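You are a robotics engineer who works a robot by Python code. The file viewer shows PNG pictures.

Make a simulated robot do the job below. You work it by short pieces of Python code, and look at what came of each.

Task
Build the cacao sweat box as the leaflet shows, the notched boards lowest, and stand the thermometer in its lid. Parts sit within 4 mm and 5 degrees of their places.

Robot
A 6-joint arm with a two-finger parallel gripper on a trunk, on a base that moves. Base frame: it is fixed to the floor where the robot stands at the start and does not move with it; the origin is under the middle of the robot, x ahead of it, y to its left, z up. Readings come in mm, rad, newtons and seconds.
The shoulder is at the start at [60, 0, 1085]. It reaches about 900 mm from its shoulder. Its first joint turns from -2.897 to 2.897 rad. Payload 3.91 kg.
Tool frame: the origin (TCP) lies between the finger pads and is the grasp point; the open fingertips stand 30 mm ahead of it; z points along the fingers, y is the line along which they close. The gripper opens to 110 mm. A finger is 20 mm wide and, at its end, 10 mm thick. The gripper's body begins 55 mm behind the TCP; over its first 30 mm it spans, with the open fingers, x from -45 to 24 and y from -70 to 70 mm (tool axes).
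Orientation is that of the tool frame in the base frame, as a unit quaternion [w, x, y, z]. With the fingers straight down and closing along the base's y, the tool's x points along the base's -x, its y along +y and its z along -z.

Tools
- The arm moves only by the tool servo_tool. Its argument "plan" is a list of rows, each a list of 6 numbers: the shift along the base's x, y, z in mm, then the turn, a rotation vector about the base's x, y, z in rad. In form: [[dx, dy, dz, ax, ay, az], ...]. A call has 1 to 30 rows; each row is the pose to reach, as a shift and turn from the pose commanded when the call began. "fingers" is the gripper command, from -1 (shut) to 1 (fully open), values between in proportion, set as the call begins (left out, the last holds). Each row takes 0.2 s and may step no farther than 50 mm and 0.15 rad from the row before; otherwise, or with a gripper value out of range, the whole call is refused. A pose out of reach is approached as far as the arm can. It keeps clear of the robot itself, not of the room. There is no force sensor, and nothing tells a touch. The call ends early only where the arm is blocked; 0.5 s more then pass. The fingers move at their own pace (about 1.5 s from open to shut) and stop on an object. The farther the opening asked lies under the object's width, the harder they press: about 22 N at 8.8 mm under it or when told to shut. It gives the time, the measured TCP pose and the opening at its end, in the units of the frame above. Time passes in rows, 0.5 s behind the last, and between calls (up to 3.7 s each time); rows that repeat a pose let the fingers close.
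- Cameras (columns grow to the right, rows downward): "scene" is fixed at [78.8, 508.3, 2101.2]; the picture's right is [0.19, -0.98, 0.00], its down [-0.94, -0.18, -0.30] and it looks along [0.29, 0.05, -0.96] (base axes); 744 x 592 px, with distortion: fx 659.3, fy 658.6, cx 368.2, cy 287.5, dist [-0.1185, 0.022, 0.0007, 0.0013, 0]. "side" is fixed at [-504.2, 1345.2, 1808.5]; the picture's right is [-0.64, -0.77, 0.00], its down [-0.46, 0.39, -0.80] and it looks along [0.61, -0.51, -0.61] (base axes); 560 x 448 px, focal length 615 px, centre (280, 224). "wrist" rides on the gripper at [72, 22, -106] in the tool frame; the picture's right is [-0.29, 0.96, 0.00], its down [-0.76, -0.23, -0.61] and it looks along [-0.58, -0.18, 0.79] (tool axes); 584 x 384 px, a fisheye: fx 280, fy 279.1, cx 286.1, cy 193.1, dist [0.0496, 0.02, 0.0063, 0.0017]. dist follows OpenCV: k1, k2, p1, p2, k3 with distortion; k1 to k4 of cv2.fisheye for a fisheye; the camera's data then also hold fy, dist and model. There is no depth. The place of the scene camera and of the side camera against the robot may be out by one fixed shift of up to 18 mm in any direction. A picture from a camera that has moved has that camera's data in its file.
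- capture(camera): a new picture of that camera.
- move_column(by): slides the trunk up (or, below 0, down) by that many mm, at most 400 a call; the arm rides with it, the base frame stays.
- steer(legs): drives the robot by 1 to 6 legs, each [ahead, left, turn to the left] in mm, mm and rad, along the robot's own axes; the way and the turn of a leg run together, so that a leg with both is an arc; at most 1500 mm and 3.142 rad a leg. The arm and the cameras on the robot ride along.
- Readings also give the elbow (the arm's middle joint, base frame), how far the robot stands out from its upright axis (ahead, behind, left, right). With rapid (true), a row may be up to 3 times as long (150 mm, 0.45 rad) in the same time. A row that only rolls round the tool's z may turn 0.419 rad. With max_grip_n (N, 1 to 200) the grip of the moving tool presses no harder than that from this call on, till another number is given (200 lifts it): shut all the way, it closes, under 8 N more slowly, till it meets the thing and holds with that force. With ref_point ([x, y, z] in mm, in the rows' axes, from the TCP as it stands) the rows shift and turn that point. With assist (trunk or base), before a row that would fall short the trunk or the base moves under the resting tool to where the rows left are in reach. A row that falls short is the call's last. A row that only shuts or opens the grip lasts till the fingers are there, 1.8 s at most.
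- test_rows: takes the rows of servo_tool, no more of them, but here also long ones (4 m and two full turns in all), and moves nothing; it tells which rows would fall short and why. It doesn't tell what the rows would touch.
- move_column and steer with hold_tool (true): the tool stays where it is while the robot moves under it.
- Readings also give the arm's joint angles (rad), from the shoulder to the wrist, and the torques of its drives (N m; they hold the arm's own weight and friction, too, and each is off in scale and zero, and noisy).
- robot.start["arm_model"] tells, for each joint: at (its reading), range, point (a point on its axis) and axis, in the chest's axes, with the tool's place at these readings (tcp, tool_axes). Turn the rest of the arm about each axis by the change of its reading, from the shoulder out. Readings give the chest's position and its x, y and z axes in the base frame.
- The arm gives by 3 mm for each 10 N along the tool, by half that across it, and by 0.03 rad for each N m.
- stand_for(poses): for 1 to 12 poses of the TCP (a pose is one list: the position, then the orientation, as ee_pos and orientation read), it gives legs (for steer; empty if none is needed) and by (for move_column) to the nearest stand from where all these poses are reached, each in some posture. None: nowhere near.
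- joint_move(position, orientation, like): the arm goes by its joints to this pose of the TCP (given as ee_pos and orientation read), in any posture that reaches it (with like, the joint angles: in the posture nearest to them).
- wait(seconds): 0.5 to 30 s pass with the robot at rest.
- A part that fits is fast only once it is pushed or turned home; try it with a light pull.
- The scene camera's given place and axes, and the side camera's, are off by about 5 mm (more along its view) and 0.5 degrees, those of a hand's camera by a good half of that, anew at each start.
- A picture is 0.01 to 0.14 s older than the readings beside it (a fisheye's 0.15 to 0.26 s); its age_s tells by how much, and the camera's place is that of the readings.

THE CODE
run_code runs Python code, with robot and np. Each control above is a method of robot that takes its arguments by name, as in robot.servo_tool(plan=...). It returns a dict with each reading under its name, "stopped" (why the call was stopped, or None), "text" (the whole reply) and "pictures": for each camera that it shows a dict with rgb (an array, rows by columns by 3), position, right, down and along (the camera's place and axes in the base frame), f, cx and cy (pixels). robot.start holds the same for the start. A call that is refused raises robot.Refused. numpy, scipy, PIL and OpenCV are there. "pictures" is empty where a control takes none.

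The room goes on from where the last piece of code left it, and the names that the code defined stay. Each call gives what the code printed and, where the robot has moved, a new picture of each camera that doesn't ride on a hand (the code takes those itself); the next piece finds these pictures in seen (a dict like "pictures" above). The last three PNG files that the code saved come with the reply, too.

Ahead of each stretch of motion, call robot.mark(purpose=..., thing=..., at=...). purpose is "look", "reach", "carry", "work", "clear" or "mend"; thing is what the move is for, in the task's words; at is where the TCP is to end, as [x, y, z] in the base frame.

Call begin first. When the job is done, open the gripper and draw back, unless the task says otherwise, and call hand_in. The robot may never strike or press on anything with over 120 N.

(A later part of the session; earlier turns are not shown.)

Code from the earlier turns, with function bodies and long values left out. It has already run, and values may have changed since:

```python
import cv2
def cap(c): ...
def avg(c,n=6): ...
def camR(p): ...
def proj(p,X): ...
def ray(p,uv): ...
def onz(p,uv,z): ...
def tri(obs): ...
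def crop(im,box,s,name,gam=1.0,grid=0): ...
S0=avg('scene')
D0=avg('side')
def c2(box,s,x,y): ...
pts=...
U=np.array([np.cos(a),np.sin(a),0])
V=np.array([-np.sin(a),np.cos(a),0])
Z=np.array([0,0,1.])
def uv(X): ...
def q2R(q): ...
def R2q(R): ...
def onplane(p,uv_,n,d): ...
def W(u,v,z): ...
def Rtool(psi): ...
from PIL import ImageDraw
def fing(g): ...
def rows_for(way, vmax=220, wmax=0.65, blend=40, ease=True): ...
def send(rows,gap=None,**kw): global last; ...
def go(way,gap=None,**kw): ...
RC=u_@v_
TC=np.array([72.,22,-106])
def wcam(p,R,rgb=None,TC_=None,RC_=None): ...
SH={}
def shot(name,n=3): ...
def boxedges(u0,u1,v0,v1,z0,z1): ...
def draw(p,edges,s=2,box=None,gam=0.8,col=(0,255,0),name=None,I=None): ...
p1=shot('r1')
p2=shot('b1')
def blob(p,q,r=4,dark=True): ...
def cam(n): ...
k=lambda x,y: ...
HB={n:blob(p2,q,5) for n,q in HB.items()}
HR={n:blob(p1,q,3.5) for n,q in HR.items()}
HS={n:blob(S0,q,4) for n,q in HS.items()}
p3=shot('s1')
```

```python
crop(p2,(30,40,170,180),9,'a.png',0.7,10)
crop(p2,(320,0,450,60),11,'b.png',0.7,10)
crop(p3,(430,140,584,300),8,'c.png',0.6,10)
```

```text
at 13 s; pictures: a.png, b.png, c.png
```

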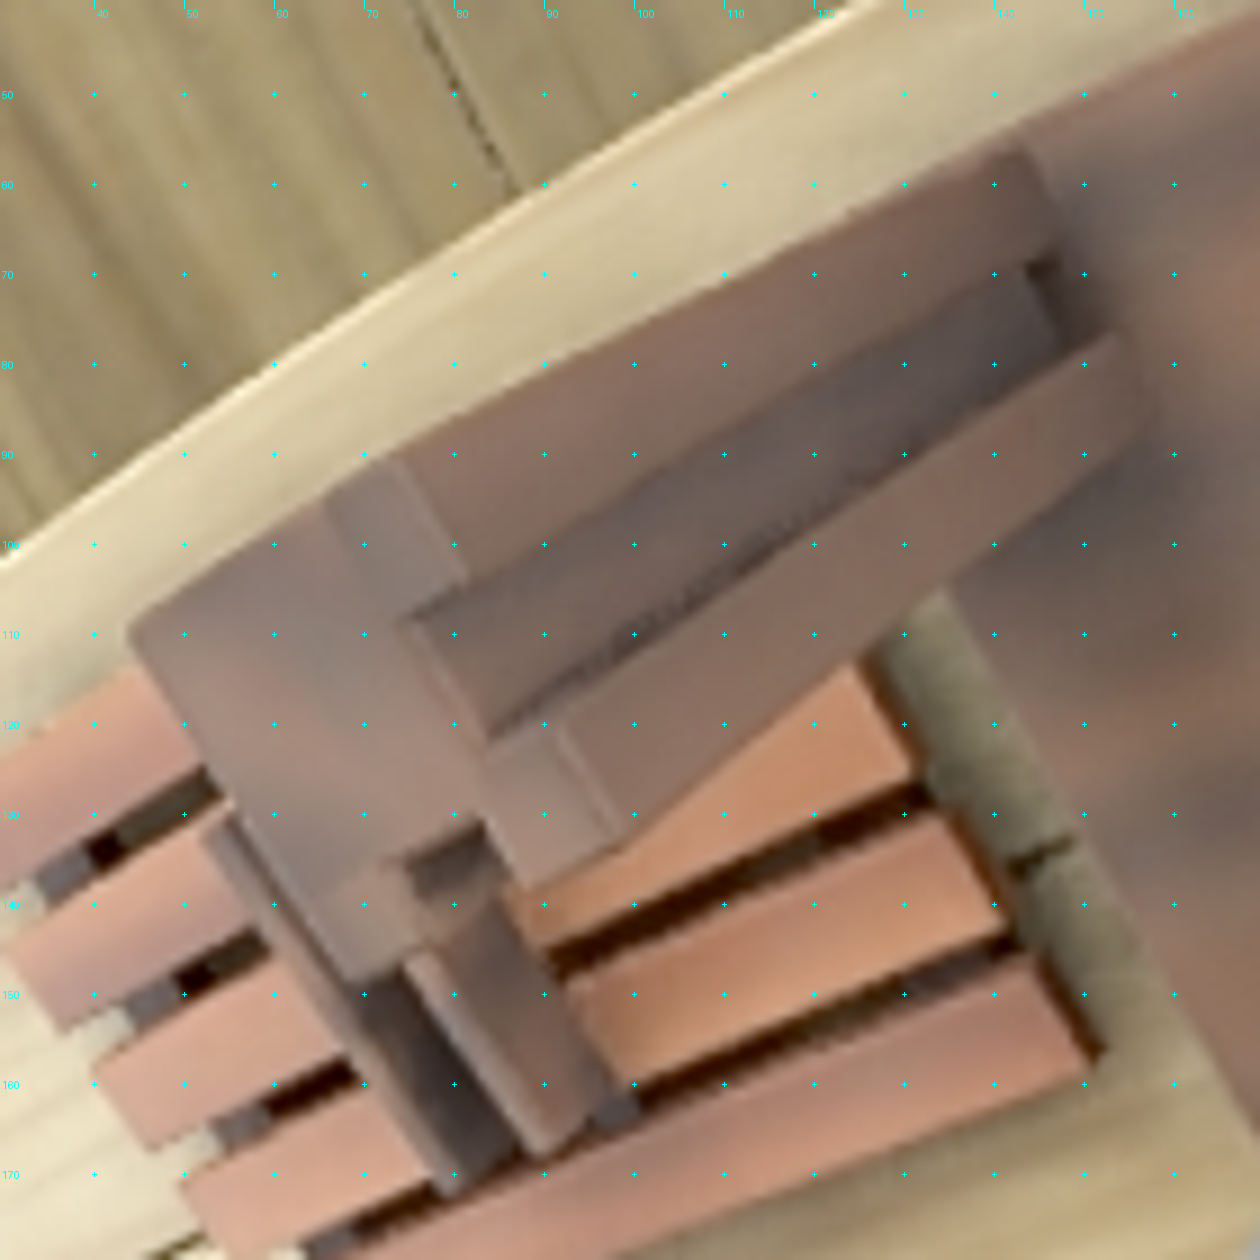

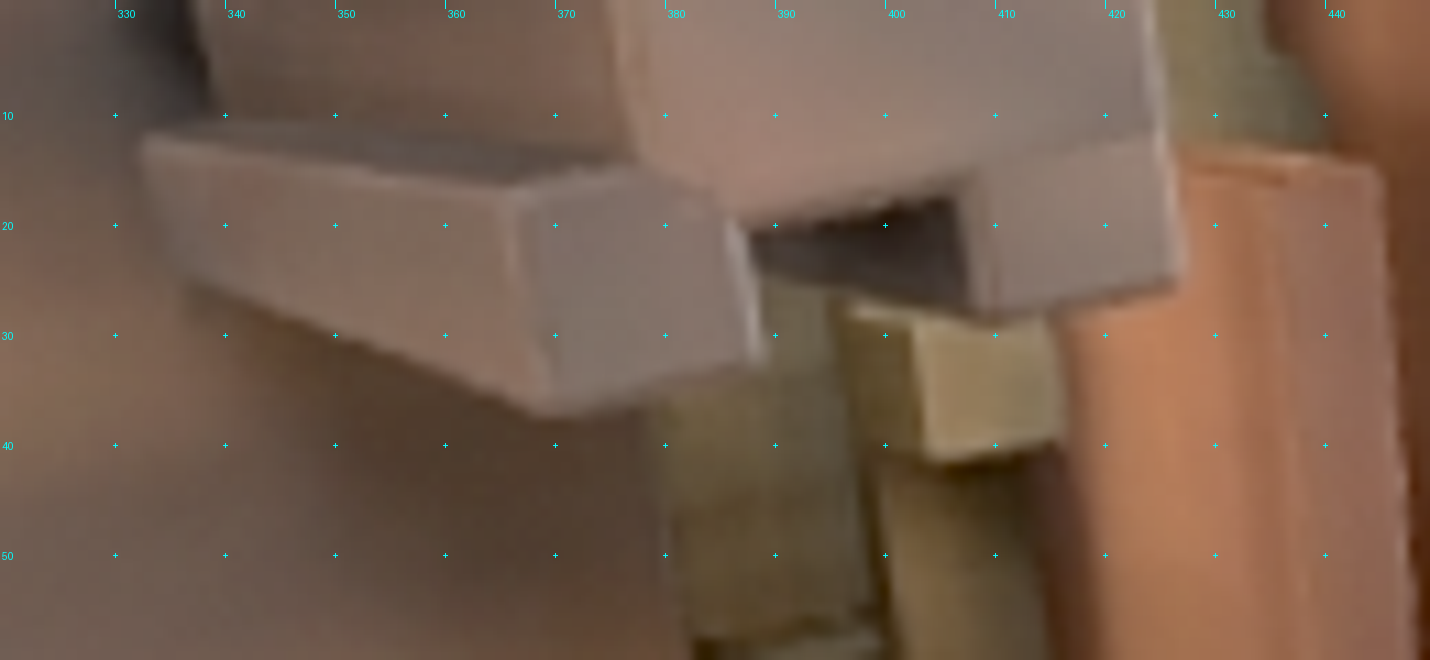

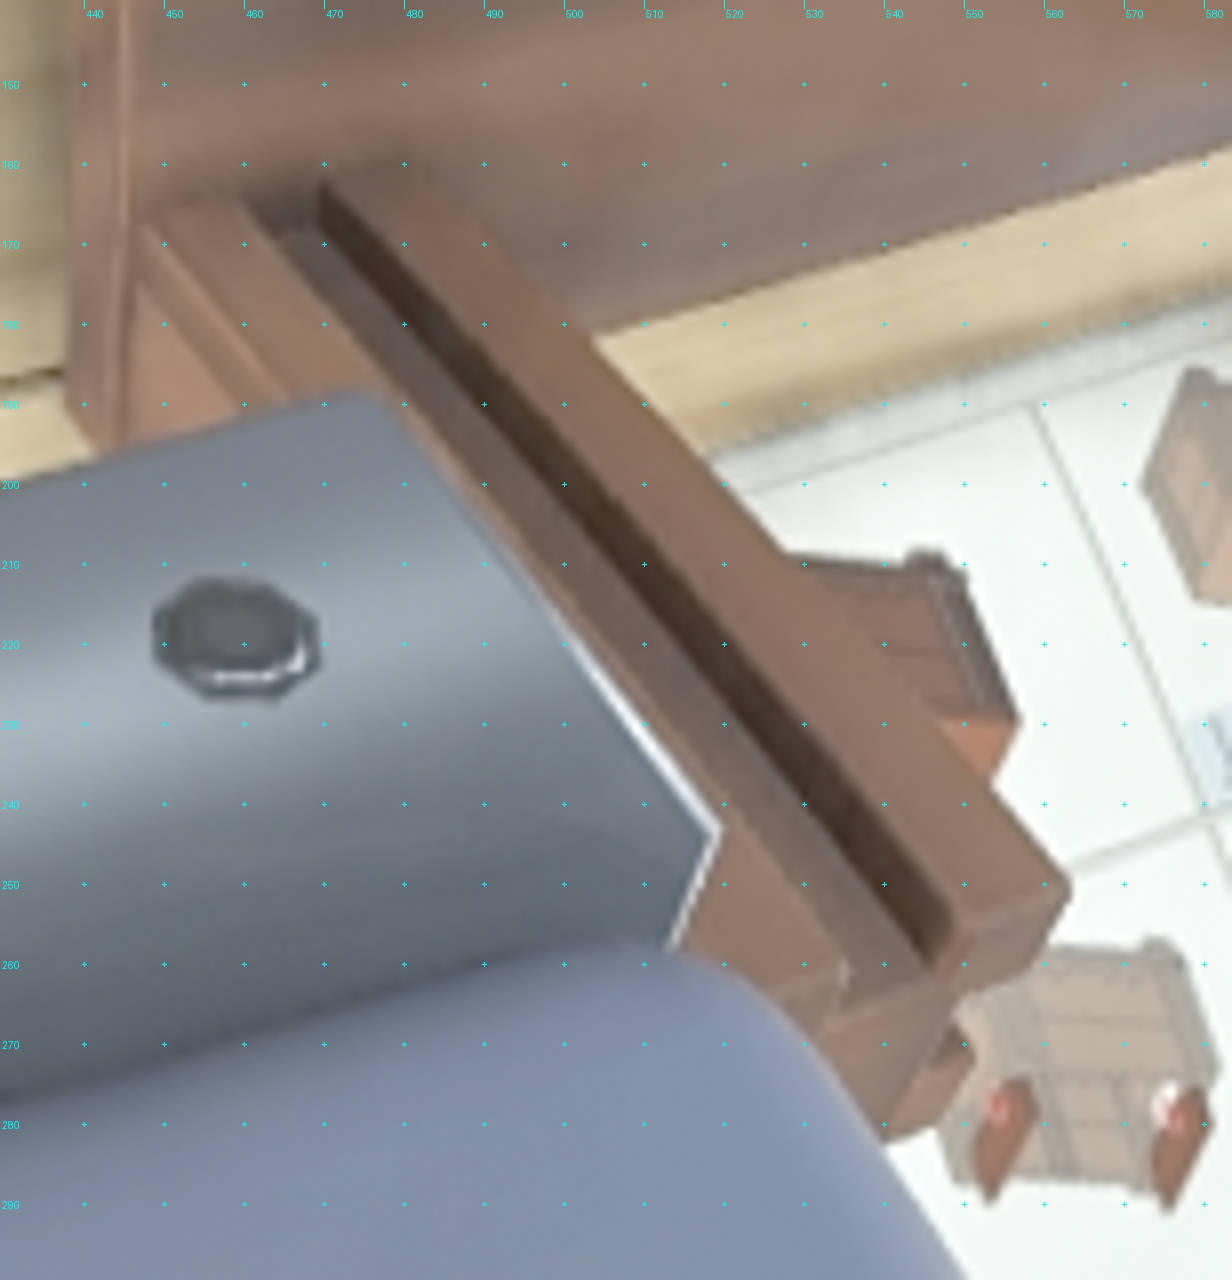

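```python
from scipy.ndimage import map_coordinates, gaussian_filter
import time
class PD(dict):
    log=None
    def __getitem__(s,k):
        if s.log is not None: s.log.add(k)
        return dict.__getitem__(s,k)
PP=PD(); PRI={}
def par(n,v,s): PP[n]=float(v); PRI[n]=(float(v),float(s))
def par3(n,v,s):
    for i in range(3): par(n+str(i),v[i],np.broadcast_to(s,3)[i])
def g3(n): return np.array([PP[n+'0'],PP[n+'1'],PP[n+'2']])
def ex(r): return cv2.Rodrigues(np.array(r,float))[0]
UVZ=np.array([U,V,Z]).T
par3('mT',[0,0,0],2.0); par3('mR',[0,0,0],0.005)
FIX={'S0':S0,'D0':D0}; FK={'S0':'S','D0':'D'}
for n in 'SD': par3(n+'T',[0,0,0],15); par3(n+'R',[0,0,0],0.01)
def addshot(n,sp=0.6,sr=0.0015): par3(n+'_p',[0,0,0],sp); par3(n+'_r',[0,0,0],sr)
par3('gR',[0,0,0],0.003)   # constant error of the commanded orientation
def tool(n):
    s=SH[n]; return UVZ@ex(g3(n+'_r')+g3('gR'))@UVZ.T@s['R'], s['p']+UVZ@g3(n+'_p')
def cam(n):
    if n in FIX:
        c=dict(FIX[n]); c['position']=c['position']+g3(FK[n]+'T'); c['right'],c['down'],c['along']=ex(g3(FK[n]+'R'))@camR(FIX[n]); return c
    R,p=tool(n); return wcam(p,R,SH[n]['raw']['rgb'],TC+g3('mT'),RC@ex(g3('mR')))
def addframe(n,u,v,z,yaw=0,sp=10,sy=0.03,st=1e-5): par3(n+'_t',[u,v,z],sp); par3(n+'_a',[0,0,0],[st,st,sy]); YAW[n]=yaw
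YAW={}; PARENT={}
def frame(f,view=None):
    if f=='tool': return tool(view)
    R=ex(g3(f+'_a'))@ex([0,0,YAW[f]]); t=g3(f+'_t'); pa=PARENT.get(f)
    if pa is None: return UVZ@R,UVZ@t
    R0,t0=frame(pa,view)
    if pa=='tool': R0=R0@np.diag([-1.,1,-1])   # hand axes: a away from the camera, b = tool y, c up
    return R0@R,t0+R0@t
BL={}
def ptblock(key,view,fn,px,sig=0.4):
    px=np.atleast_2d(np.array(px,float)); BL[key]=lambda: ((proj(cam(view),fn())-px)/sig).ravel()
def solve(keys=None,free=None,it=6,c=2.0,verbose=True):
    keys=[k for k in BL if keys is None or keys(k)]; dep={}
    for k in keys:
        PP.log=set(); BL[k](); dep[k]=PP.log; PP.log=None
    names=sorted(n for n in set().union(*dep.values()) if PRI[n][1]>2e-5 and (free is None or free(n))); ix={n:i for i,n in enumerate(names)}
    for t in range(it):
        H=np.diag([1/PRI[n][1]**2 for n in names]); g=np.array([(PP[n]-PRI[n][0])/PRI[n][1]**2 for n in names]); tot=[]
        for k in keys:
            ns=[n for n in dep[k] if n in ix]
            if not ns: continue
            r0=BL[k](); J=np.zeros((len(r0),len(ns)))
            for j,n in enumerate(ns):
                h=min(PRI[n][1],1)*1e-3; v=PP[n]; PP[n]=v+h; J[:,j]=(BL[k]()-r0)/h; PP[n]=v
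            cc=getattr(BL[k],'c',c); w=getattr(BL[k],'w',1.0)/(1+(r0/cc)**2); ii=[ix[n] for n in ns]
            H[np.ix_(ii,ii)]+=J.T@(J*w[:,None]); g[ii]+=J.T@(w*r0); tot.append(r0)
        d=np.linalg.solve(H,-g)
        for n,x in zip(names,d): PP[n]=PP[n]+x
    global SD; SD=dict(zip(names,np.sqrt(np.diag(np.linalg.inv(H)))))
    tot=np.concatenate(tot)
    if verbose: print('n',len(tot),'median|r|',np.median(abs(tot)).round(2))
def show(*pre):
    for q in pre:
        print('  '.join('%s=%.2f(%.2f)'%(n,PP[n]*(1000 if PRI[n][1]<0.2 else 1),SD.get(n,0)*(1000 if PRI[n][1]<0.2 else 1)) for n in PP if n.startswith(q) and PRI[n][1]>2e-5))
for n in SH: addshot(n)
addframe('base',528,397,883,sp=30)
par('ha',40,3); par('hb',30,3); par('hc',80,3)
def hole(n):
    i=int(n[1])-1; R,t=frame('base'); return t+R@np.array([PP['ha']*(1 if i<4 else -1),[PP['hc'],PP['hb'],-PP['hb'],-PP['hc']][i%4],0])
HS1={'h8':k(1389,146),'h4':k(1372,343),'h3':k(1465,321),'h2':k(1563,298)}; HS1={n:blob(p3,q,5) for n,q in HS1.items()}
HD={'h1':(263,231.6),'h2':(275.2,222),'h3':(289,211),'h4':(300,202),'h7':(314.8,221.9),'h8':(325.7,212.6)}; HD={n:blob(D0,q,3) for n,q in HD.items()}
def holeblock(view,H,sig=0.25): ptblock(('holes',view),view,lambda:[hole(n) for n in H],list(H.values()),sig)
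for v_,H_ in dict(r1=HR,b1=HB,s1=HS1,S0=HS,D0=HD).items(): holeblock(v_,H_)
solve(c=100); show('base','h','m','gR','S','D','r1','b1','s1')
for kk in BL: print(kk,BL[kk]()*0.25)
for n,(a_,b_) in pts.items(): X,e=tri([(cam('S0'),a_),(cam('D0'),b_)]); print(n,uv(X),e)
```

```text
Traceback (most recent call last):
  File "code13", line 67, in <module>
    HS1={'h8':k(1389,146),'h4':k(1372,343),'h3':k(1465,321),'h2':k(1563,298)}; HS1={n:blob(p3,q,5) for n,q in HS1.items()}
                                                                                      ~~~~^^^^^^^^
  File "code10", line 6, in blob
    x0,y0=int(round(q[0])),int(round(q[1])); R_=int(r+2); yy,xx=np.mgrid[y0-R_:y0+R_+1,x0-R_:x0+R_+1]; w=g[yy,xx]; d=np.hypot(xx-q[0],yy-q[1])
                                                                                                         ~^^^^^^^
IndexError: index 584 is out of bounds for axis 1 with size 584
at 13 s; pictures: none, as the robot has not moved
```

```python
HS1={'h8':k(1389,146),'h4':k(1372,343),'h3':k(1465,321)}; HS1={n:blob(p3,q,5) for n,q in HS1.items()}
HD={'h1':(263,231.6),'h2':(275.2,222),'h3':(289,211),'h4':(300,202),'h7':(314.8,221.9),'h8':(325.7,212.6)}; HD={n:blob(D0,q,3) for n,q in HD.items()}
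def holeblock(view,H,sig=0.25): ptblock(('holes',view),view,lambda:[hole(n) for n in H],list(H.values()),sig)
for v_,H_ in dict(r1=HR,b1=HB,s1=HS1,S0=HS,D0=HD).items(): holeblock(v_,H_)
solve(c=100); show('base','h','m','gR','S','D','r1','b1','s1')
for kk in BL: print(kk,BL[kk]()*0.25)
for n,(a_,b_) in pts.items(): X,e=tri([(cam('S0'),a_),(cam('D0'),b_)]); print(n,uv(X),e)
```

```text
n 60 median|r| 0.24
base_t0=524.30(2.25)  base_t1=397.70(2.18)  base_t2=878.56(2.13)  base_a2=-4.55(2.10)
ha=39.84(0.11)  hb=29.92(0.14)  hc=79.93(0.19)
mT0=-0.00(1.97)  mT1=-0.09(1.97)  mT2=0.22(1.97)  mR0=5.99(2.97)  mR1=-3.92(3.58)  mR2=-8.26(2.90)
gR0=2.17(2.63)  gR1=1.38(2.72)  gR2=-2.96(2.62)
ST0=-3.62(8.75)  ST1=5.47(9.12)  ST2=12.78(5.22)  SR0=-1.83(7.19)  SR1=-0.50(7.02)  SR2=-4.50(3.13)
DT0=3.43(8.84)  DT1=-0.25(7.38)  DT2=0.30(9.12)  DR0=-5.24(5.64)  DR1=-6.91(5.78)  DR2=-4.84(4.48)
r1_p0=-0.23(0.56)  r1_p1=0.17(0.57)  r1_p2=-0.14(0.57)  r1_r0=0.15(1.37)  r1_r1=0.50(1.43)  r1_r2=-0.48(1.33)
b1_p0=-0.08(0.47)  b1_p1=-0.28(0.49)  b1_p2=-0.31(0.54)  b1_r0=-0.31(1.38)  b1_r1=0.29(1.38)  b1_r2=0.37(1.33)
s1_p0=0.31(0.56)  s1_p1=0.10(0.58)  s1_p2=0.43(0.56)  s1_r0=0.70(1.44)  s1_r1=-0.44(1.46)  s1_r2=-0.62(1.41)
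('holes', 'r1') [ 0.01 -0.04  0.09 -0.03 -0.08 -0.04  0.11 -0.09 -0.14  0.11]
('holes', 'b1') [-0.02 -0.01 -0.04 -0.08 -0.02 -0.02  0.2   0.   -0.11  0.14  0.01 -0.06 -0.04 -0.09 -0.02  0.08]
('holes', 's1') [ 0.05 -0.08  0.01  0.1  -0.02  0.06]
('holes', 'S0') [-0.05  0.02  0.04 -0.03  0.02  0.02  0.16 -0.01  0.02  0.03 -0.06  0.08 -0.07 -0.13 -0.06  0.02]
('holes', 'D0') [-0.06  0.17  0.01 -0.13  0.08 -0.1   0.18  0.02 -0.12 -0.03 -0.08  0.06]
h1 [564.77 477.56 879.38] [array([-0. , -0.1]), array([0.1, 0. ])]
h2 [564.34 427.76 879.21] [array([-0., -0.]), array([0., 0.])]
h3 [564.31 367.86 878.62] [array([-0. , -0.1]), array([0.1, 0. ])]
h4 [564.18 317.93 878.89] [array([-0.1, -0.1]), array([0.1, 0. ])]
h7 [484.06 368.16 879.1 ] [array([-0. , -0.1]), array([0., 0.])]
h8 [483.8  318.2  879.06] [array([0., 0.]), array([-0., -0.])]
postNL_outer [ 409.45  554.15 1018.65] [array([0.1, 0.1]), array([-0.1, -0. ])]
postFL_outer [ 640.31  552.52 1018.03] [array([0.2, 0.4]), array([-0.3, -0.1])]
postNR_outer [ 407.37  241.38 1016.41] [array([0.2, 0.3]), array([-0.3, -0.1])]
lidhole [673.81  45.23 870.97] [array([-0., -0.]), array([0., 0.])]
lidNL [583.14 119.48 873.84] [array([0.1, 0.2]), array([-0.2, -0. ])]
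lidNR [ 585.81 -116.62  866.93] [array([-0.2, -0.3]), array([0.2, 0. ])]
screwNL [419.75 903.95 869.86] [array([1.3, 2.4]), array([-2.6, -0.9])]
screwNR [425.36 632.79 851.62] [array([0.1, 0.3]), array([-0.3, -0.1])]
therm [745.21 631.4  979.4 ] [array([0.1, 0.2]), array([-0.1, -0.1])]
b1far [652.11 919.19 937.86] [array([1.6, 2.5]), array([-2.6, -1.1])]
b1near [412.88 918.58 939.14] [array([1.2, 2.2]), array([-2.4, -0.9])]
b9far [620.84 613.39 921.16] [array([-0.1, -0.2]), array([0.2, 0.1])]
b9near [458.55 614.08 923.93] [array([-0.2, -0.3]), array([0.3, 0.1])]
divnear [452.72 761.07 971.21] [array([-0.1, -0.2]), array([0.2, 0.1])]
slatNL [405.37 204.83 858.33] [array([0.1, 0.1]), array([-0.1, -0. ])]
at 13 s; pictures: none, as the robot has not moved
```

```python
def bx(x0,x1,y0,y1,z0,z1): return (np.array([min(x0,x1),min(y0,y1),min(z0,z1)]),np.array([max(x0,x1),max(y0,y1),max(z0,z1)]))
_CI=np.array([[(i>>2)&1,(i>>1)&1,i&1] for i in range(8)]); _EI=np.array([(i,j) for i in range(8) for j in range(i) if bin(i^j).count('1')==1])
def be(b): c=np.where(_CI,b[1],b[0]); return c[_EI]
def prism(poly,z0,z1,bottom=False):
    a=np.array(poly,float); b=np.roll(a,-1,0); f=lambda q,z:np.c_[q,np.full(len(q),z)]
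    L=[np.stack([f(a,z1),f(b,z1)],1),np.stack([f(a,z0),f(a,z1)],1)]
    if bottom: L.append(np.stack([f(a,z0),f(b,z0)],1))
    return np.concatenate(L)
for n,v,s in [('Bgu',94,4),('Bgv',134,4),('Blo',14,3),('Bli',14,3),('Bgw',15,2),('Bgd',9,2),('BH',138,4),('Bpu',118,4),('Bpv',158,4),('Bpt',12,3)]: par(n,v,s)
def sh_base():
    gu,gv,lo,li,gw,gd,H=[PP[n] for n in('Bgu','Bgv','Blo','Bli','Bgw','Bgd','BH')]; h=gw/2
    ui,vi,uo,vo=gu-h-li,gv-h-li,gu+h+lo,gv+h+lo
    poly=np.array([(uo,vo),(uo,vi),(gu+h,vi),(gu+h,vi+gd),(gu-h,vi+gd),(gu-h,vi),(ui,vi),(ui,gv-h),(ui+gd,gv-h),(ui+gd,gv+h),(ui,gv+h),(ui,vo)])
    pl=bx(-PP['Bpu'],PP['Bpu'],-PP['Bpv'],PP['Bpv'],-PP['Bpt'],0); E=[be(pl)]; Bx=[pl]
    for a in(1,-1):
        for b in(1,-1):
            E.append(prism(poly*[a,b],0,H))
            for q in[(ui+gd,uo,vi+gd,vo),(gu+h,uo,vi,vi+gd),(ui,gu-h,vi,gv-h),(ui,ui+gd,gv+h,vo)]: Bx.append(bx(a*q[0],a*q[1],b*q[2],b*q[3],0,H))
    return np.concatenate(E),Bx
for n,v,s in [('Fw',22,3),('Fp',29,3),('FL',108,4),('Ft',8,2),('Frl',40,3),('Frg',9,2),('Frw',8,2),('Frh',20,5)]: par(n,v,s)
def sh_slat():
    Bx=[bx(i*PP['Fp']-PP['Fw']/2,i*PP['Fp']+PP['Fw']/2,-PP['FL'],PP['FL'],-PP['Ft'],0) for i in range(-2,3)]
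    Bx+=[bx(-PP['Frl'],PP['Frl'],s*PP['Frg'],s*(PP['Frg']+PP['Frw']),0,PP['Frh']) for s in(1,-1)]
    return np.concatenate([be(b) for b in Bx]),Bx
for n,v,s in [('LL',120,3),('Lt',12,1.5),('Lh',68,4),('Ls',80,3),('Lcg',8,2),('Lcw',10,2),('Lcd',8,2),('Lct',4,3),('Vl',80,3),('Vt',12,2),('Vh',115,5)]: par(n,v,s)
# boards: origin at the middle of the top edge, x along, y toward the cleats
def sh_long():
    t=PP['Lt']/2; Bx=[bx(-PP['LL'],PP['LL'],-t,t,-PP['Lh'],0)]+[bx(s*PP['Lcg'],s*(PP['Lcg']+PP['Lcw']),t,t+PP['Lcd'],-PP['Lh']+PP['Lct'],-PP['Lct']) for s in(1,-1)]
    return np.concatenate([be(b) for b in Bx]),Bx
def sh_short(): t=PP['Lt']/2; b=bx(-PP['Ls'],PP['Ls'],-t,t,-PP['Lh'],0); return be(b),[b]
def sh_div(): t=PP['Vt']/2; b=bx(-PP['Vl'],PP['Vl'],-t,t,-PP['Vh'],0); return be(b),[b]
addframe('slat',470,93,862)
kinds={1:sh_long,2:sh_short,3:sh_short,4:sh_long,5:sh_div,6:sh_short,7:sh_long,8:sh_long,9:sh_short}
NOW={'base':(sh_base,'base'),'slat':(sh_slat,'slat')}
for i in kinds:
    addframe('k%d'%i,538,614+(9-i)*36.0,970 if i==5 else 923,sp=8,sy=0.03,st=0.01); NOW['k%d'%i]=(kinds[i],'k%d'%i)
STATE={n:dict(NOW) for n in list(SH)+list(FIX)}
def gripboxes(gap):
    h=gap/2; B=[bx(-48,27,-76,76,-130,-53)]
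    for s in(1,-1): B+=[bx(-12,12,s*(h-1),s*(h+13),0,32),bx(-12,12,s*(h-1),s*(h+21),-55,4)]
    return B
def hits(o,X,R,t,boxes,eps=0.25):
    o=R.T@(o-t); d=(X-t)@R-o; out=np.zeros(len(X),bool); d=np.where(abs(d)<1e-9,1e-9,d)
    for lo,hi in boxes:
        a=(lo+eps-o)/d; b=(hi-eps-o)/d; t0=np.minimum(a,b).max(1); t1=np.maximum(a,b).min(1); out|=(t0<t1)&(t0<1)&(t1>0)
    return out
def visible(view,X):
    c=cam(view); q=proj(c,X); h,w=c['rgb'].shape[:2]
    ok=(q[:,0]>3)&(q[:,0]<w-4)&(q[:,1]>3)&(q[:,1]<h-4)&((X-c['position'])@c['along']>0)
    for sh,f in STATE[view].values(): ok&=~hits(c['position'],X,*frame(f,view),sh()[1])
    if view in SH:
        ok&=~hits(c['position'],X,*tool(view),gripboxes(SH[view]['gap']),0)
        ok&=~((q[:,1]>255)&(q[:,0]>80))
    return ok
def samples(view,part,px=4):
    sh,f=STATE[view][part]; R,t=frame(f,view); E=sh()[0]@R.T+t; c=cam(view)
    L=np.linalg.norm(proj(c,E[:,0])-proj(c,E[:,1]),axis=1); ii=[]; tt=[]
    for i,l in enumerate(np.minimum(L,500)):
        if l<5: continue
        n=max(1,int((l-4)/px)); ii+=[i]*n; tt+=list((2+(np.arange(n)+.5)/n*(l-4))/l)
    ii=np.array(ii,int); tt=np.array(tt); X=E[ii,0]+(E[ii,1]-E[ii,0])*tt[:,None]; ok=visible(view,X); ii,tt,X=ii[ok],tt[ok],X[ok]
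    q=proj(c,X); d=proj(c,X+(E[ii,1]-E[ii,0])*1e-3)-q; d/=np.linalg.norm(d,axis=1)[:,None]+1e-12
    return ii,tt,q,d
MEAS={}
def edges(view,parts=None,w=3,thr=5,sig=0.35,px=4):
    from scipy.spatial import cKDTree
    c=cam(view); img=np.sqrt(c['rgb']/255.)*255
    al={p:samples(view,p,px) for p in STATE[view]}; dense=[samples(view,p,1.5) for p in STATE[view]]
    dq=np.concatenate([a[2] for a in dense]); did=np.concatenate([a[0]+1000*j for j,a in enumerate(dense)]); T=cKDTree(dq)
    for j,p in enumerate(STATE[view]):
        if parts is not None and p not in parts: continue
        BL.pop(('e',view,p),None); ii,tt,q,d=al[p]
        if len(ii)==0: continue
        nb=T.query_ball_point(q,2.4); free=np.array([all(did[m]==i+1000*j for m in l) for l,i in zip(nb,ii)])
        n=np.c_[-d[:,1],d[:,0]]; s=np.arange(-w-1,w+1.01,.25); a=np.arange(-2,2.1,1)
        G=q[:,None,None]+n[:,None,None]*s[None,:,None,None]+d[:,None,None]*a[None,None,:,None]
        pr=np.stack([map_coordinates(img[...,ch],[G[...,1],G[...,0]],order=1,mode='nearest').mean(2) for ch in range(3)],-1)
        g=np.linalg.norm(pr[:,6:]-pr[:,:-6],axis=-1); sg=s[3:-3]
        gw=g*np.exp(-(sg/(1.2*w))**2); m=gw.argmax(1); ok=free&(m>1)&(m<len(sg)-2); m=np.clip(m,2,len(sg)-3); r_=np.arange(len(m))
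        gm=g[r_,m]; win=(abs(sg[None]-sg[m][:,None])<=1.01)*np.clip(g-0.6*gm[:,None],0,None); off=(win*sg).sum(1)/(win.sum(1)+1e-9); ok&=gm>thr*2
        if ok.sum()<3: continue
        mq=(q+n*off[:,None])[ok]; sg_=sig*np.sqrt(1+(25/gm[ok])**2); MEAS[view,p]=mq
        def f(view=view,p=p,ii=ii[ok],tt=tt[ok],mq=mq,n=n[ok],sg_=sg_,st=STATE[view][p]):
            R,t=frame(st[1],view); E=st[0]()[0]; X=(E[ii,0]+(E[ii,1]-E[ii,0])*tt[:,None])@R.T+t
            return ((proj(cam(view),X)-mq)*n).sum(1)/sg_
        f.w=0.25; f.c=1.5; BL['e',view,p]=f
def over(view,box=None,s=2.7,name='a.png',gam=0.75,parts=None,px=2):
    c=cam(view)
    if box is None: box=(0,0,584,290)
    I=crop(c,box,s,name,gam); D=ImageDraw.Draw(I)
    for p in STATE[view]:
        if parts and p not in parts: continue
        for x,y in (samples(view,p,px)[2]-box[:2]+.5)*s: D.ellipse([x-.8,y-.8,x+.8,y+.8],fill=(0,255,0))
    I.save(name); return I
over('r1',name='a.png'); over('s1',name='b.png'); over('S0',(120,220,630,390),3.3,'c.png')
```

```text
at 13 s; pictures: a.png, b.png, c.png
```

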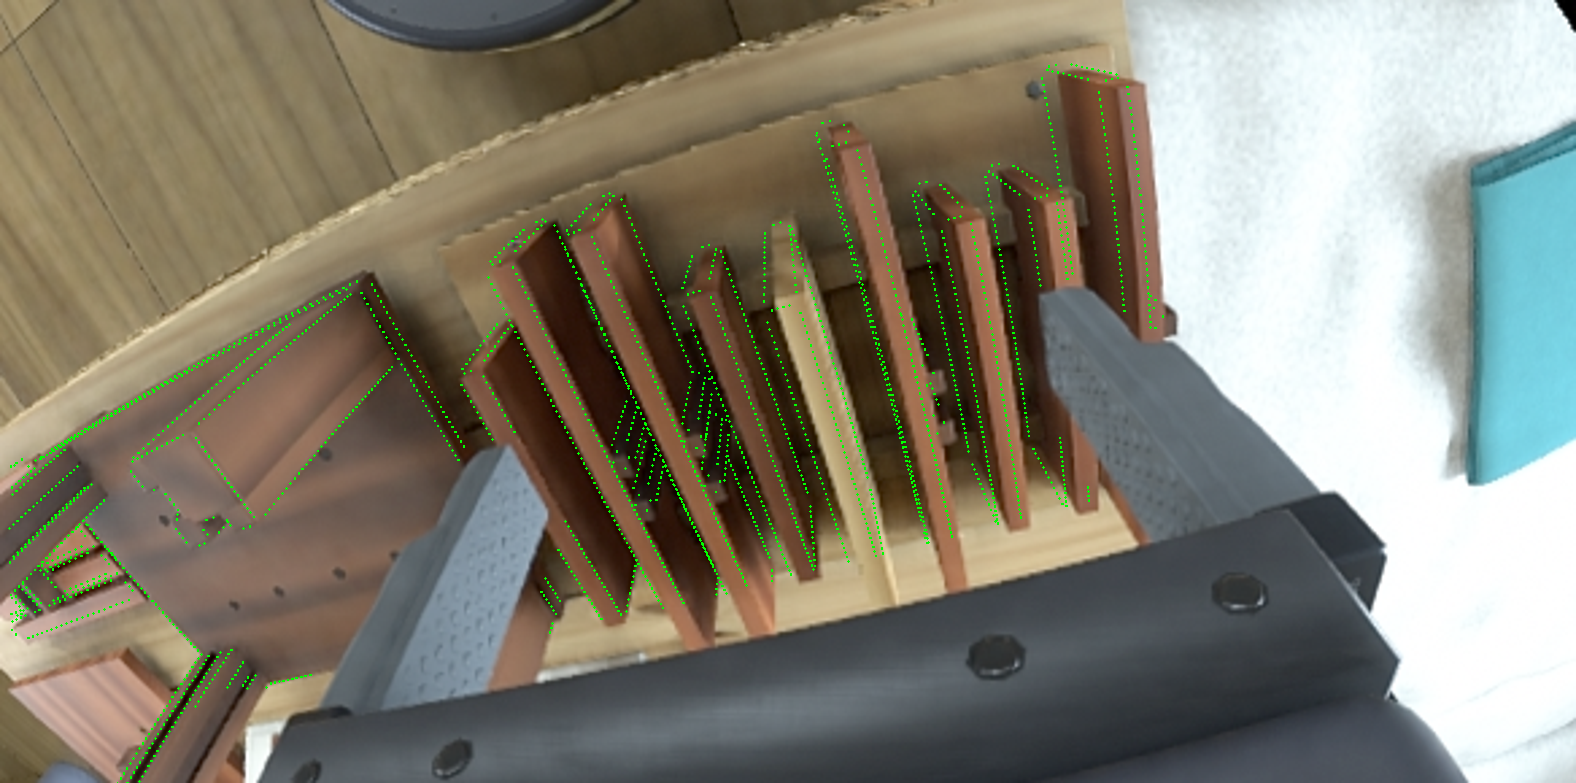

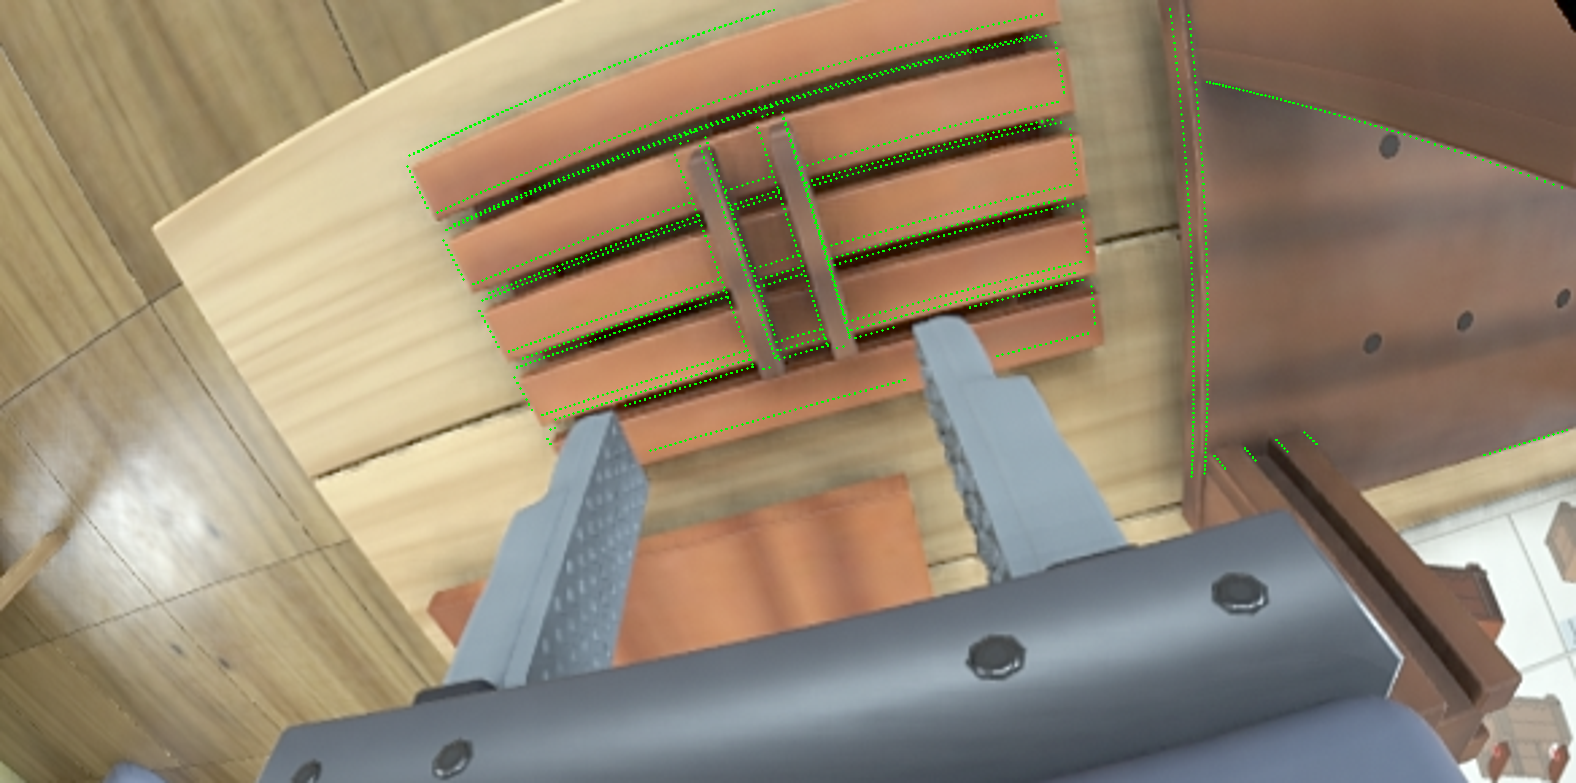

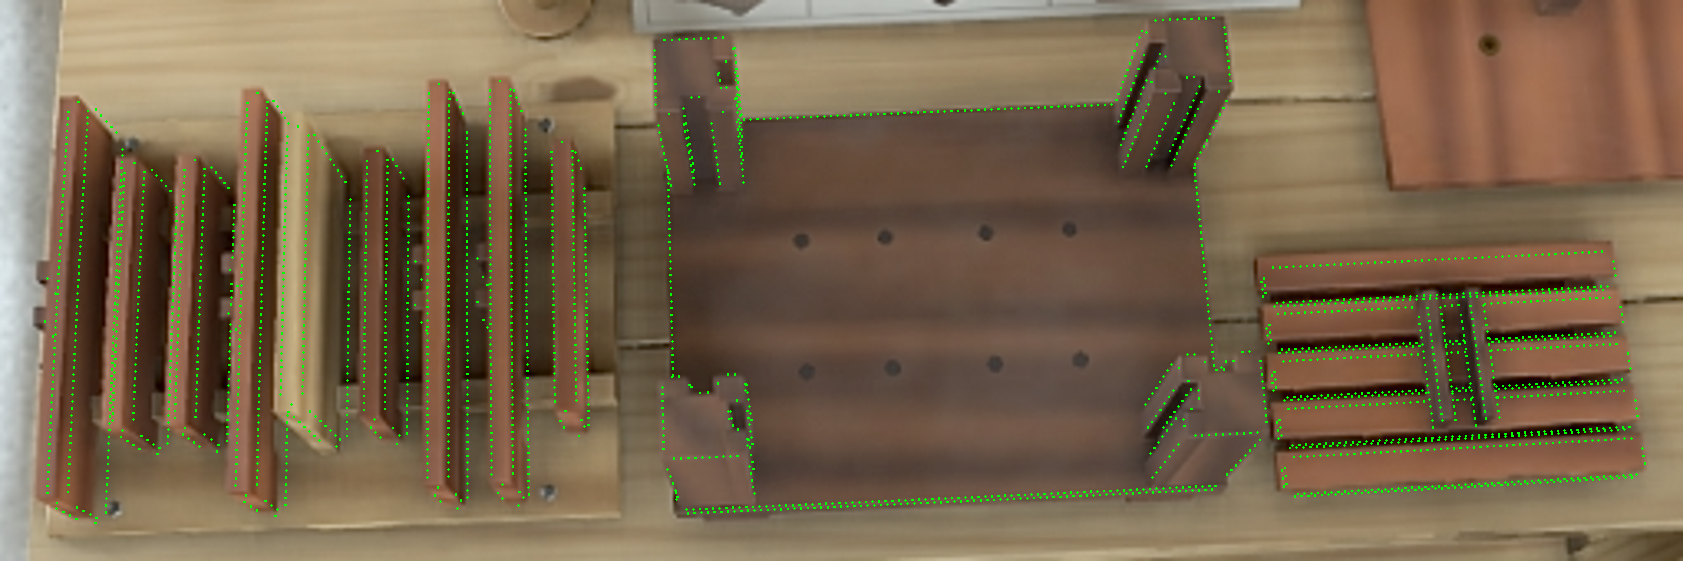

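```python
PP['slat_t0']=474.5; PP['slat_t1']=95.5
for i in kinds: PP['k%d_t1'%i]=615.5+(9-i)*36.7; PP['k%d_t0'%i]=538.5
PP['Vl']=84; PP['Bpt']=16
t0=time.time()
for w in (3,3,2,1.5):
    for v_ in ('r1','b1','s1','S0','D0'): edges(v_,w=w)
    solve(it=3)
print(time.time()-t0)
show('base','h','m','gR','S','D','r1','b1','s1','B','F','slat','L','V',*['k%d'%i for i in kinds])
over('r1',name='a.png'); over('s1',name='b.png'); over('b1',name='c.png')
```

```text
n 3656 median|r| 0.49
n 3521 median|r| 0.44
n 3440 median|r| 0.42
n 3485 median|r| 0.41
10.914304256439209
base_t0=523.17(1.61)  base_t1=396.43(1.61)  base_t2=878.29(1.63)  base_a2=-5.15(1.32)
ha=39.84(0.09)  hb=29.89(0.13)  hc=79.89(0.16)
mT0=1.05(1.58)  mT1=-1.37(1.58)  mT2=0.33(1.58)  mR0=5.46(2.70)  mR1=-4.01(2.71)  mR2=-8.26(2.80)
gR0=2.28(2.58)  gR1=1.14(2.58)  gR2=-2.70(2.60)
ST0=-6.78(3.47)  ST1=4.51(2.63)  ST2=12.45(2.23)  SR0=-3.54(2.51)  SR1=-1.22(1.69)  SR2=-5.12(1.36)
DT0=11.06(3.05)  DT1=-2.82(2.49)  DT2=4.39(3.17)  DR0=-0.47(1.75)  DR1=-9.83(1.78)  DR2=-4.66(1.61)
r1_p0=-0.37(0.53)  r1_p1=-0.08(0.53)  r1_p2=0.03(0.44)  r1_r0=1.09(1.09)  r1_r1=0.82(1.23)  r1_r2=-0.20(1.00)
b1_p0=-0.01(0.38)  b1_p1=-0.14(0.39)  b1_p2=-0.81(0.39)  b1_r0=-0.64(1.05)  b1_r1=0.05(1.12)  b1_r2=-0.17(0.96)
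s1_p0=0.28(0.54)  s1_p1=0.09(0.55)  s1_p2=0.75(0.47)  s1_r0=0.12(1.20)  s1_r1=-0.59(1.19)  s1_r2=-0.31(1.05)
Bgu=94.78(0.20)  Bgv=134.85(0.24)  Blo=14.32(0.24)  Bli=14.49(0.17)  Bgw=14.03(0.26)  Bgd=8.52(0.23)  BH=139.32(0.37)  Bpu=119.00(0.21)  Bpv=159.39(0.25)  Bpt=16.43(0.46)
Fw=24.61(0.16)  Fp=29.82(0.08)  FL=110.26(0.31)  Ft=7.59(0.96)  Frl=42.29(0.49)  Frg=9.05(0.11)  Frw=7.52(0.30)  Frh=21.97(0.47)
slat_t0=472.89(1.70)  slat_t1=93.15(1.71)  slat_t2=859.83(1.71)  slat_a2=-4.24(1.63)
LL=119.82(0.29)  Lt=12.25(0.08)  Lh=68.29(0.47)  Ls=80.04(0.25)  Lcg=7.48(0.47)  Lcw=11.80(0.59)  Lcd=6.75(0.26)  Lct=0.23(0.55)
Vl=86.27(0.35)  Vt=11.41(0.21)  Vh=114.75(1.93)
k1_t0=540.42(1.70)  k1_t1=907.52(1.67)  k1_t2=923.37(1.66)  k1_a0=2.63(4.36)  k1_a1=1.02(4.11)  k1_a2=-5.59(2.31)
k2_t0=540.35(1.71)  k2_t1=871.06(1.65)  k2_t2=923.27(1.68)  k2_a0=-3.45(5.45)  k2_a1=0.56(6.23)  k2_a2=-5.95(3.06)
k3_t0=539.78(1.70)  k3_t1=834.26(1.64)  k3_t2=923.16(1.67)  k3_a0=1.05(4.30)  k3_a1=-1.70(5.74)  k3_a2=-6.18(2.58)
k4_t0=539.76(1.66)  k4_t1=797.40(1.63)  k4_t2=923.16(1.66)  k4_a0=-0.32(6.20)  k4_a1=1.21(4.64)  k4_a2=-6.70(2.18)
k5_t0=539.70(1.65)  k5_t1=760.37(1.62)  k5_t2=971.53(1.62)  k5_a0=2.07(2.19)  k5_a1=2.11(3.38)  k5_a2=-5.30(2.31)
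k6_t0=539.27(1.65)  k6_t1=723.48(1.61)  k6_t2=923.05(1.62)  k6_a0=-4.38(4.20)  k6_a1=-1.94(4.24)  k6_a2=-5.20(2.51)
k7_t0=539.21(1.64)  k7_t1=686.75(1.61)  k7_t2=922.93(1.62)  k7_a0=-3.44(3.90)  k7_a1=-1.38(2.82)  k7_a2=-5.16(1.99)
k8_t0=538.91(1.65)  k8_t1=649.89(1.61)  k8_t2=922.85(1.61)  k8_a0=3.98(4.73)  k8_a1=-2.41(2.95)  k8_a2=-4.45(1.97)
k9_t0=538.80(1.64)  k9_t1=612.98(1.61)  k9_t2=922.81(1.62)  k9_a0=0.16(4.59)  k9_a1=-0.89(4.45)  k9_a2=-4.84(2.79)
at 13 s; pictures: a.png, b.png, c.png
```

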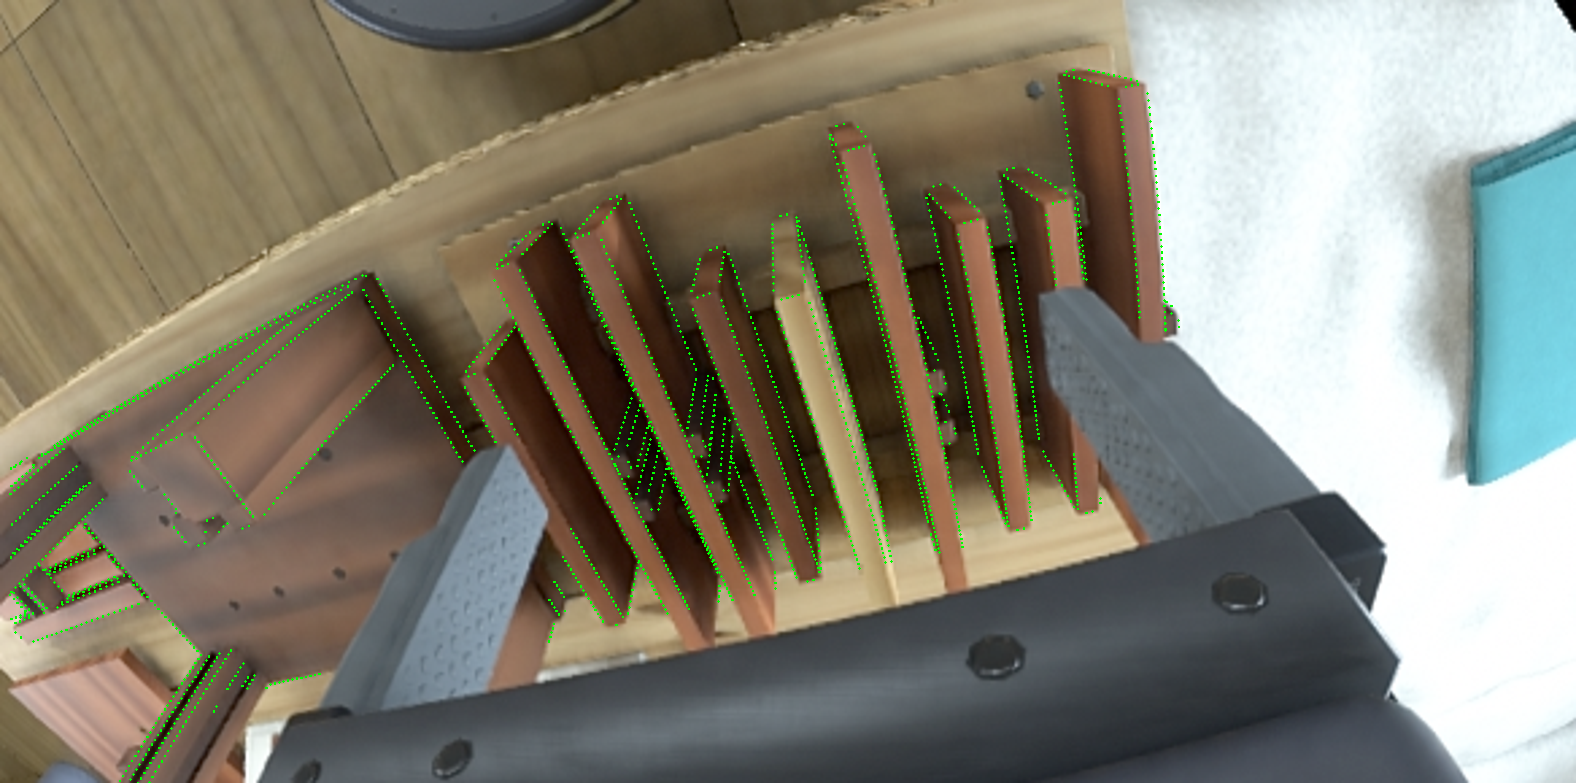

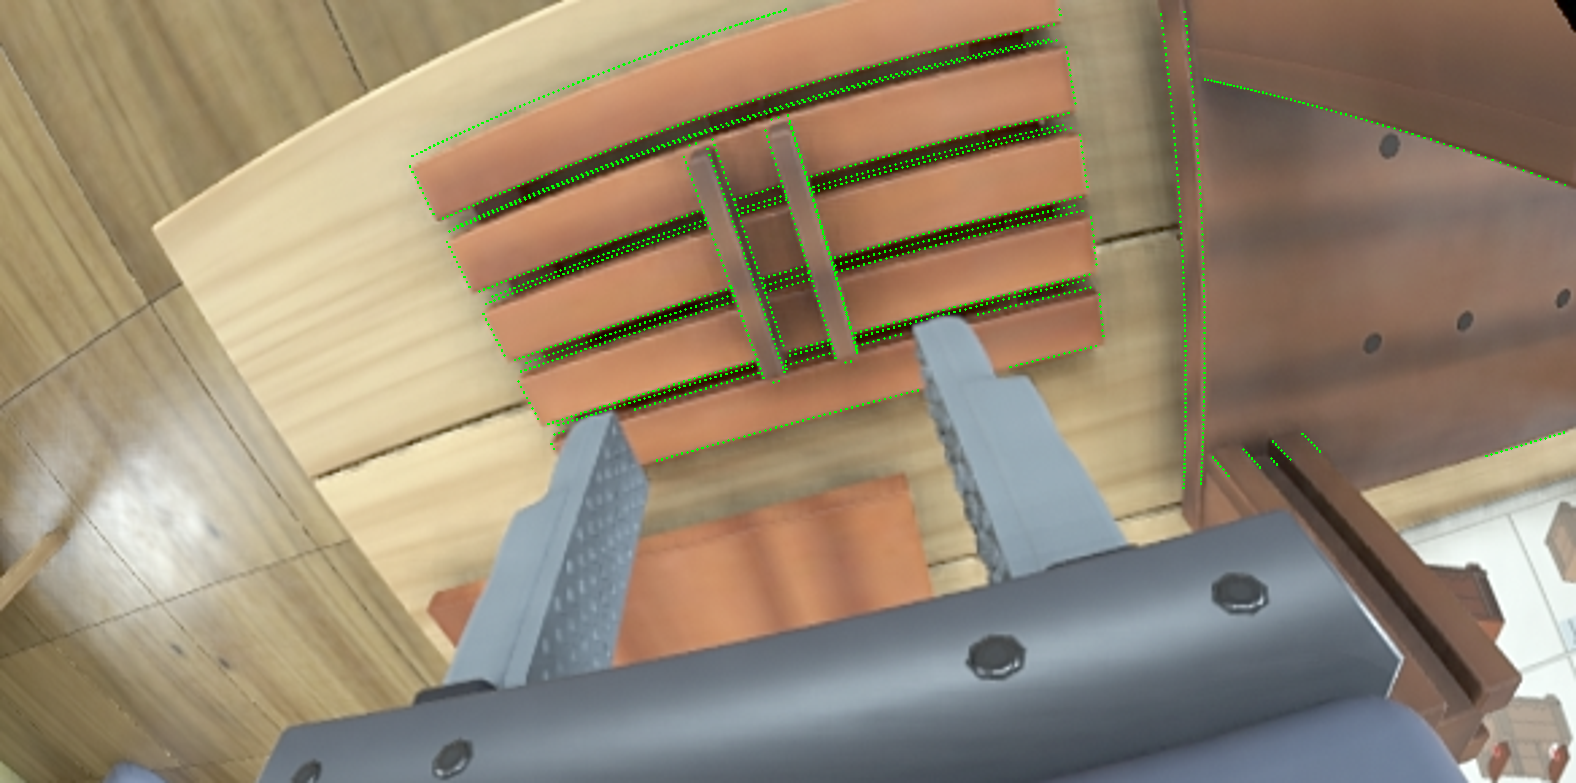

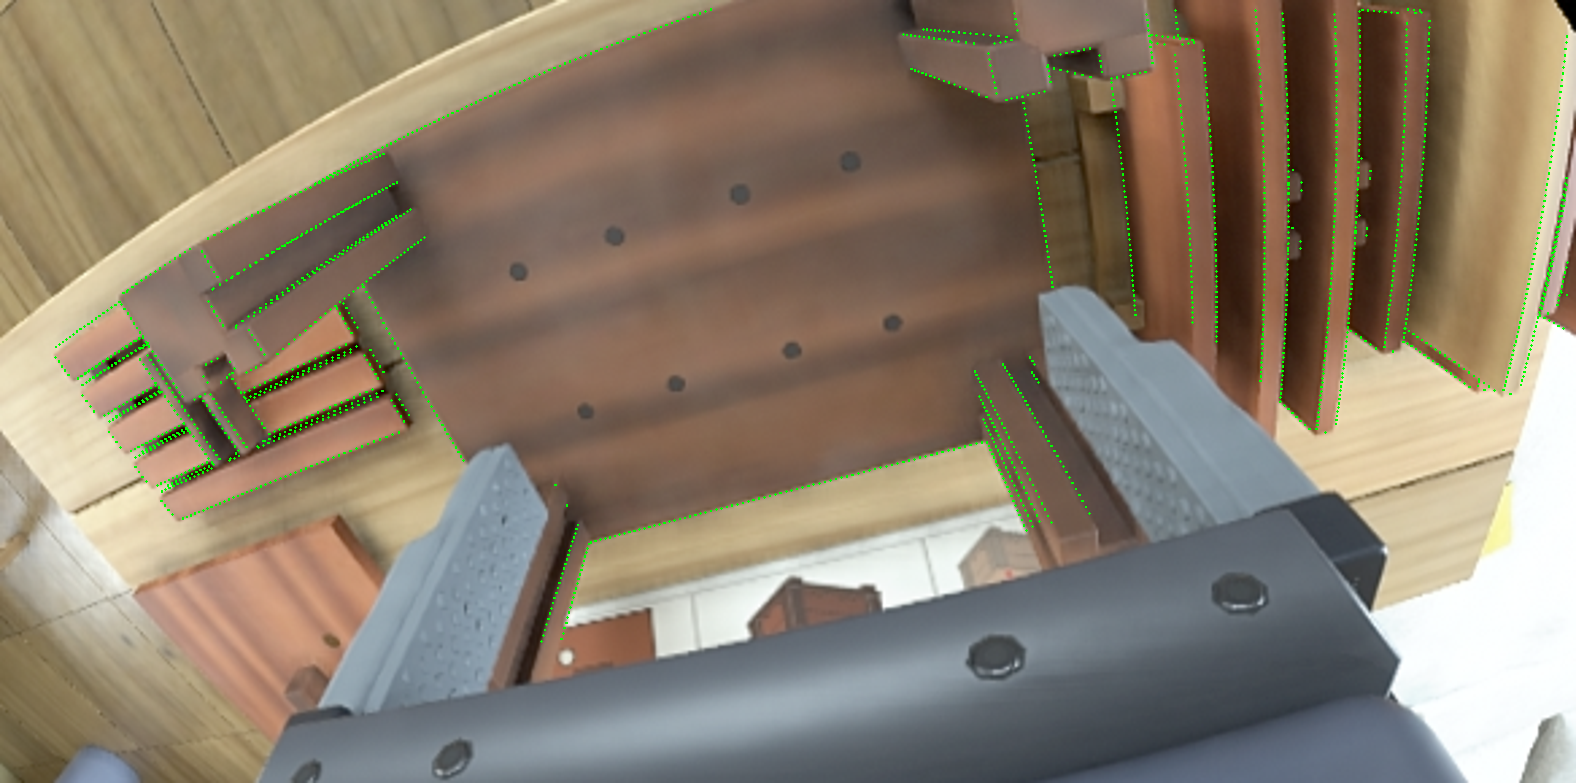

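```python
PP['Fw']=22; PP['slat_t0']=473.8; PP['Frl']=40.5
for w in (1.5,1.5):
    for v_ in ('r1','b1','s1','S0','D0'): edges(v_,w=w)
    solve(it=3)
show('F','slat','base','m','B')
def fview(n,box,s,name):
    c=cam(n); R,p=tool(n); h=SH[n]['gap']/2
    E=np.concatenate([be(bx(-10,10,sg*h,sg*(h+10),0,30)) for sg in(1,-1)])@R.T+p
    draw(c,E,s,box,0.9,(255,0,0),name)
fview('s1',(150,100,440,270),5.4,'a.png'); fview('b1',(110,90,490,270),4.2,'b.png'); crop(p3,(150,100,440,270),5.4,'c.png',1.0)
```

```text
n 3703 median|r| 0.4
n 3727 median|r| 0.4
Fw=21.80(0.12)  Fp=29.88(0.07)  FL=110.24(0.29)  Ft=8.12(0.33)  Frl=41.73(0.49)  Frg=9.04(0.12)  Frw=7.50(0.32)  Frh=21.96(0.48)
slat_t0=474.34(1.70)  slat_t1=93.15(1.71)  slat_t2=859.92(1.69)  slat_a2=-4.56(1.52)
base_t0=523.11(1.61)  base_t1=396.40(1.61)  base_t2=878.28(1.63)  base_a2=-5.18(1.31)
mT0=1.10(1.58)  mT1=-1.37(1.58)  mT2=0.34(1.58)  mR0=5.43(2.70)  mR1=-3.99(2.71)  mR2=-8.33(2.80)
Bgu=94.78(0.20)  Bgv=134.87(0.23)  Blo=14.32(0.24)  Bli=14.49(0.17)  Bgw=14.03(0.26)  Bgd=8.51(0.23)  BH=139.24(0.38)  Bpu=119.00(0.21)  Bpv=159.37(0.25)  Bpt=16.44(0.46)
at 13 s; pictures: a.png, b.png, c.png
```

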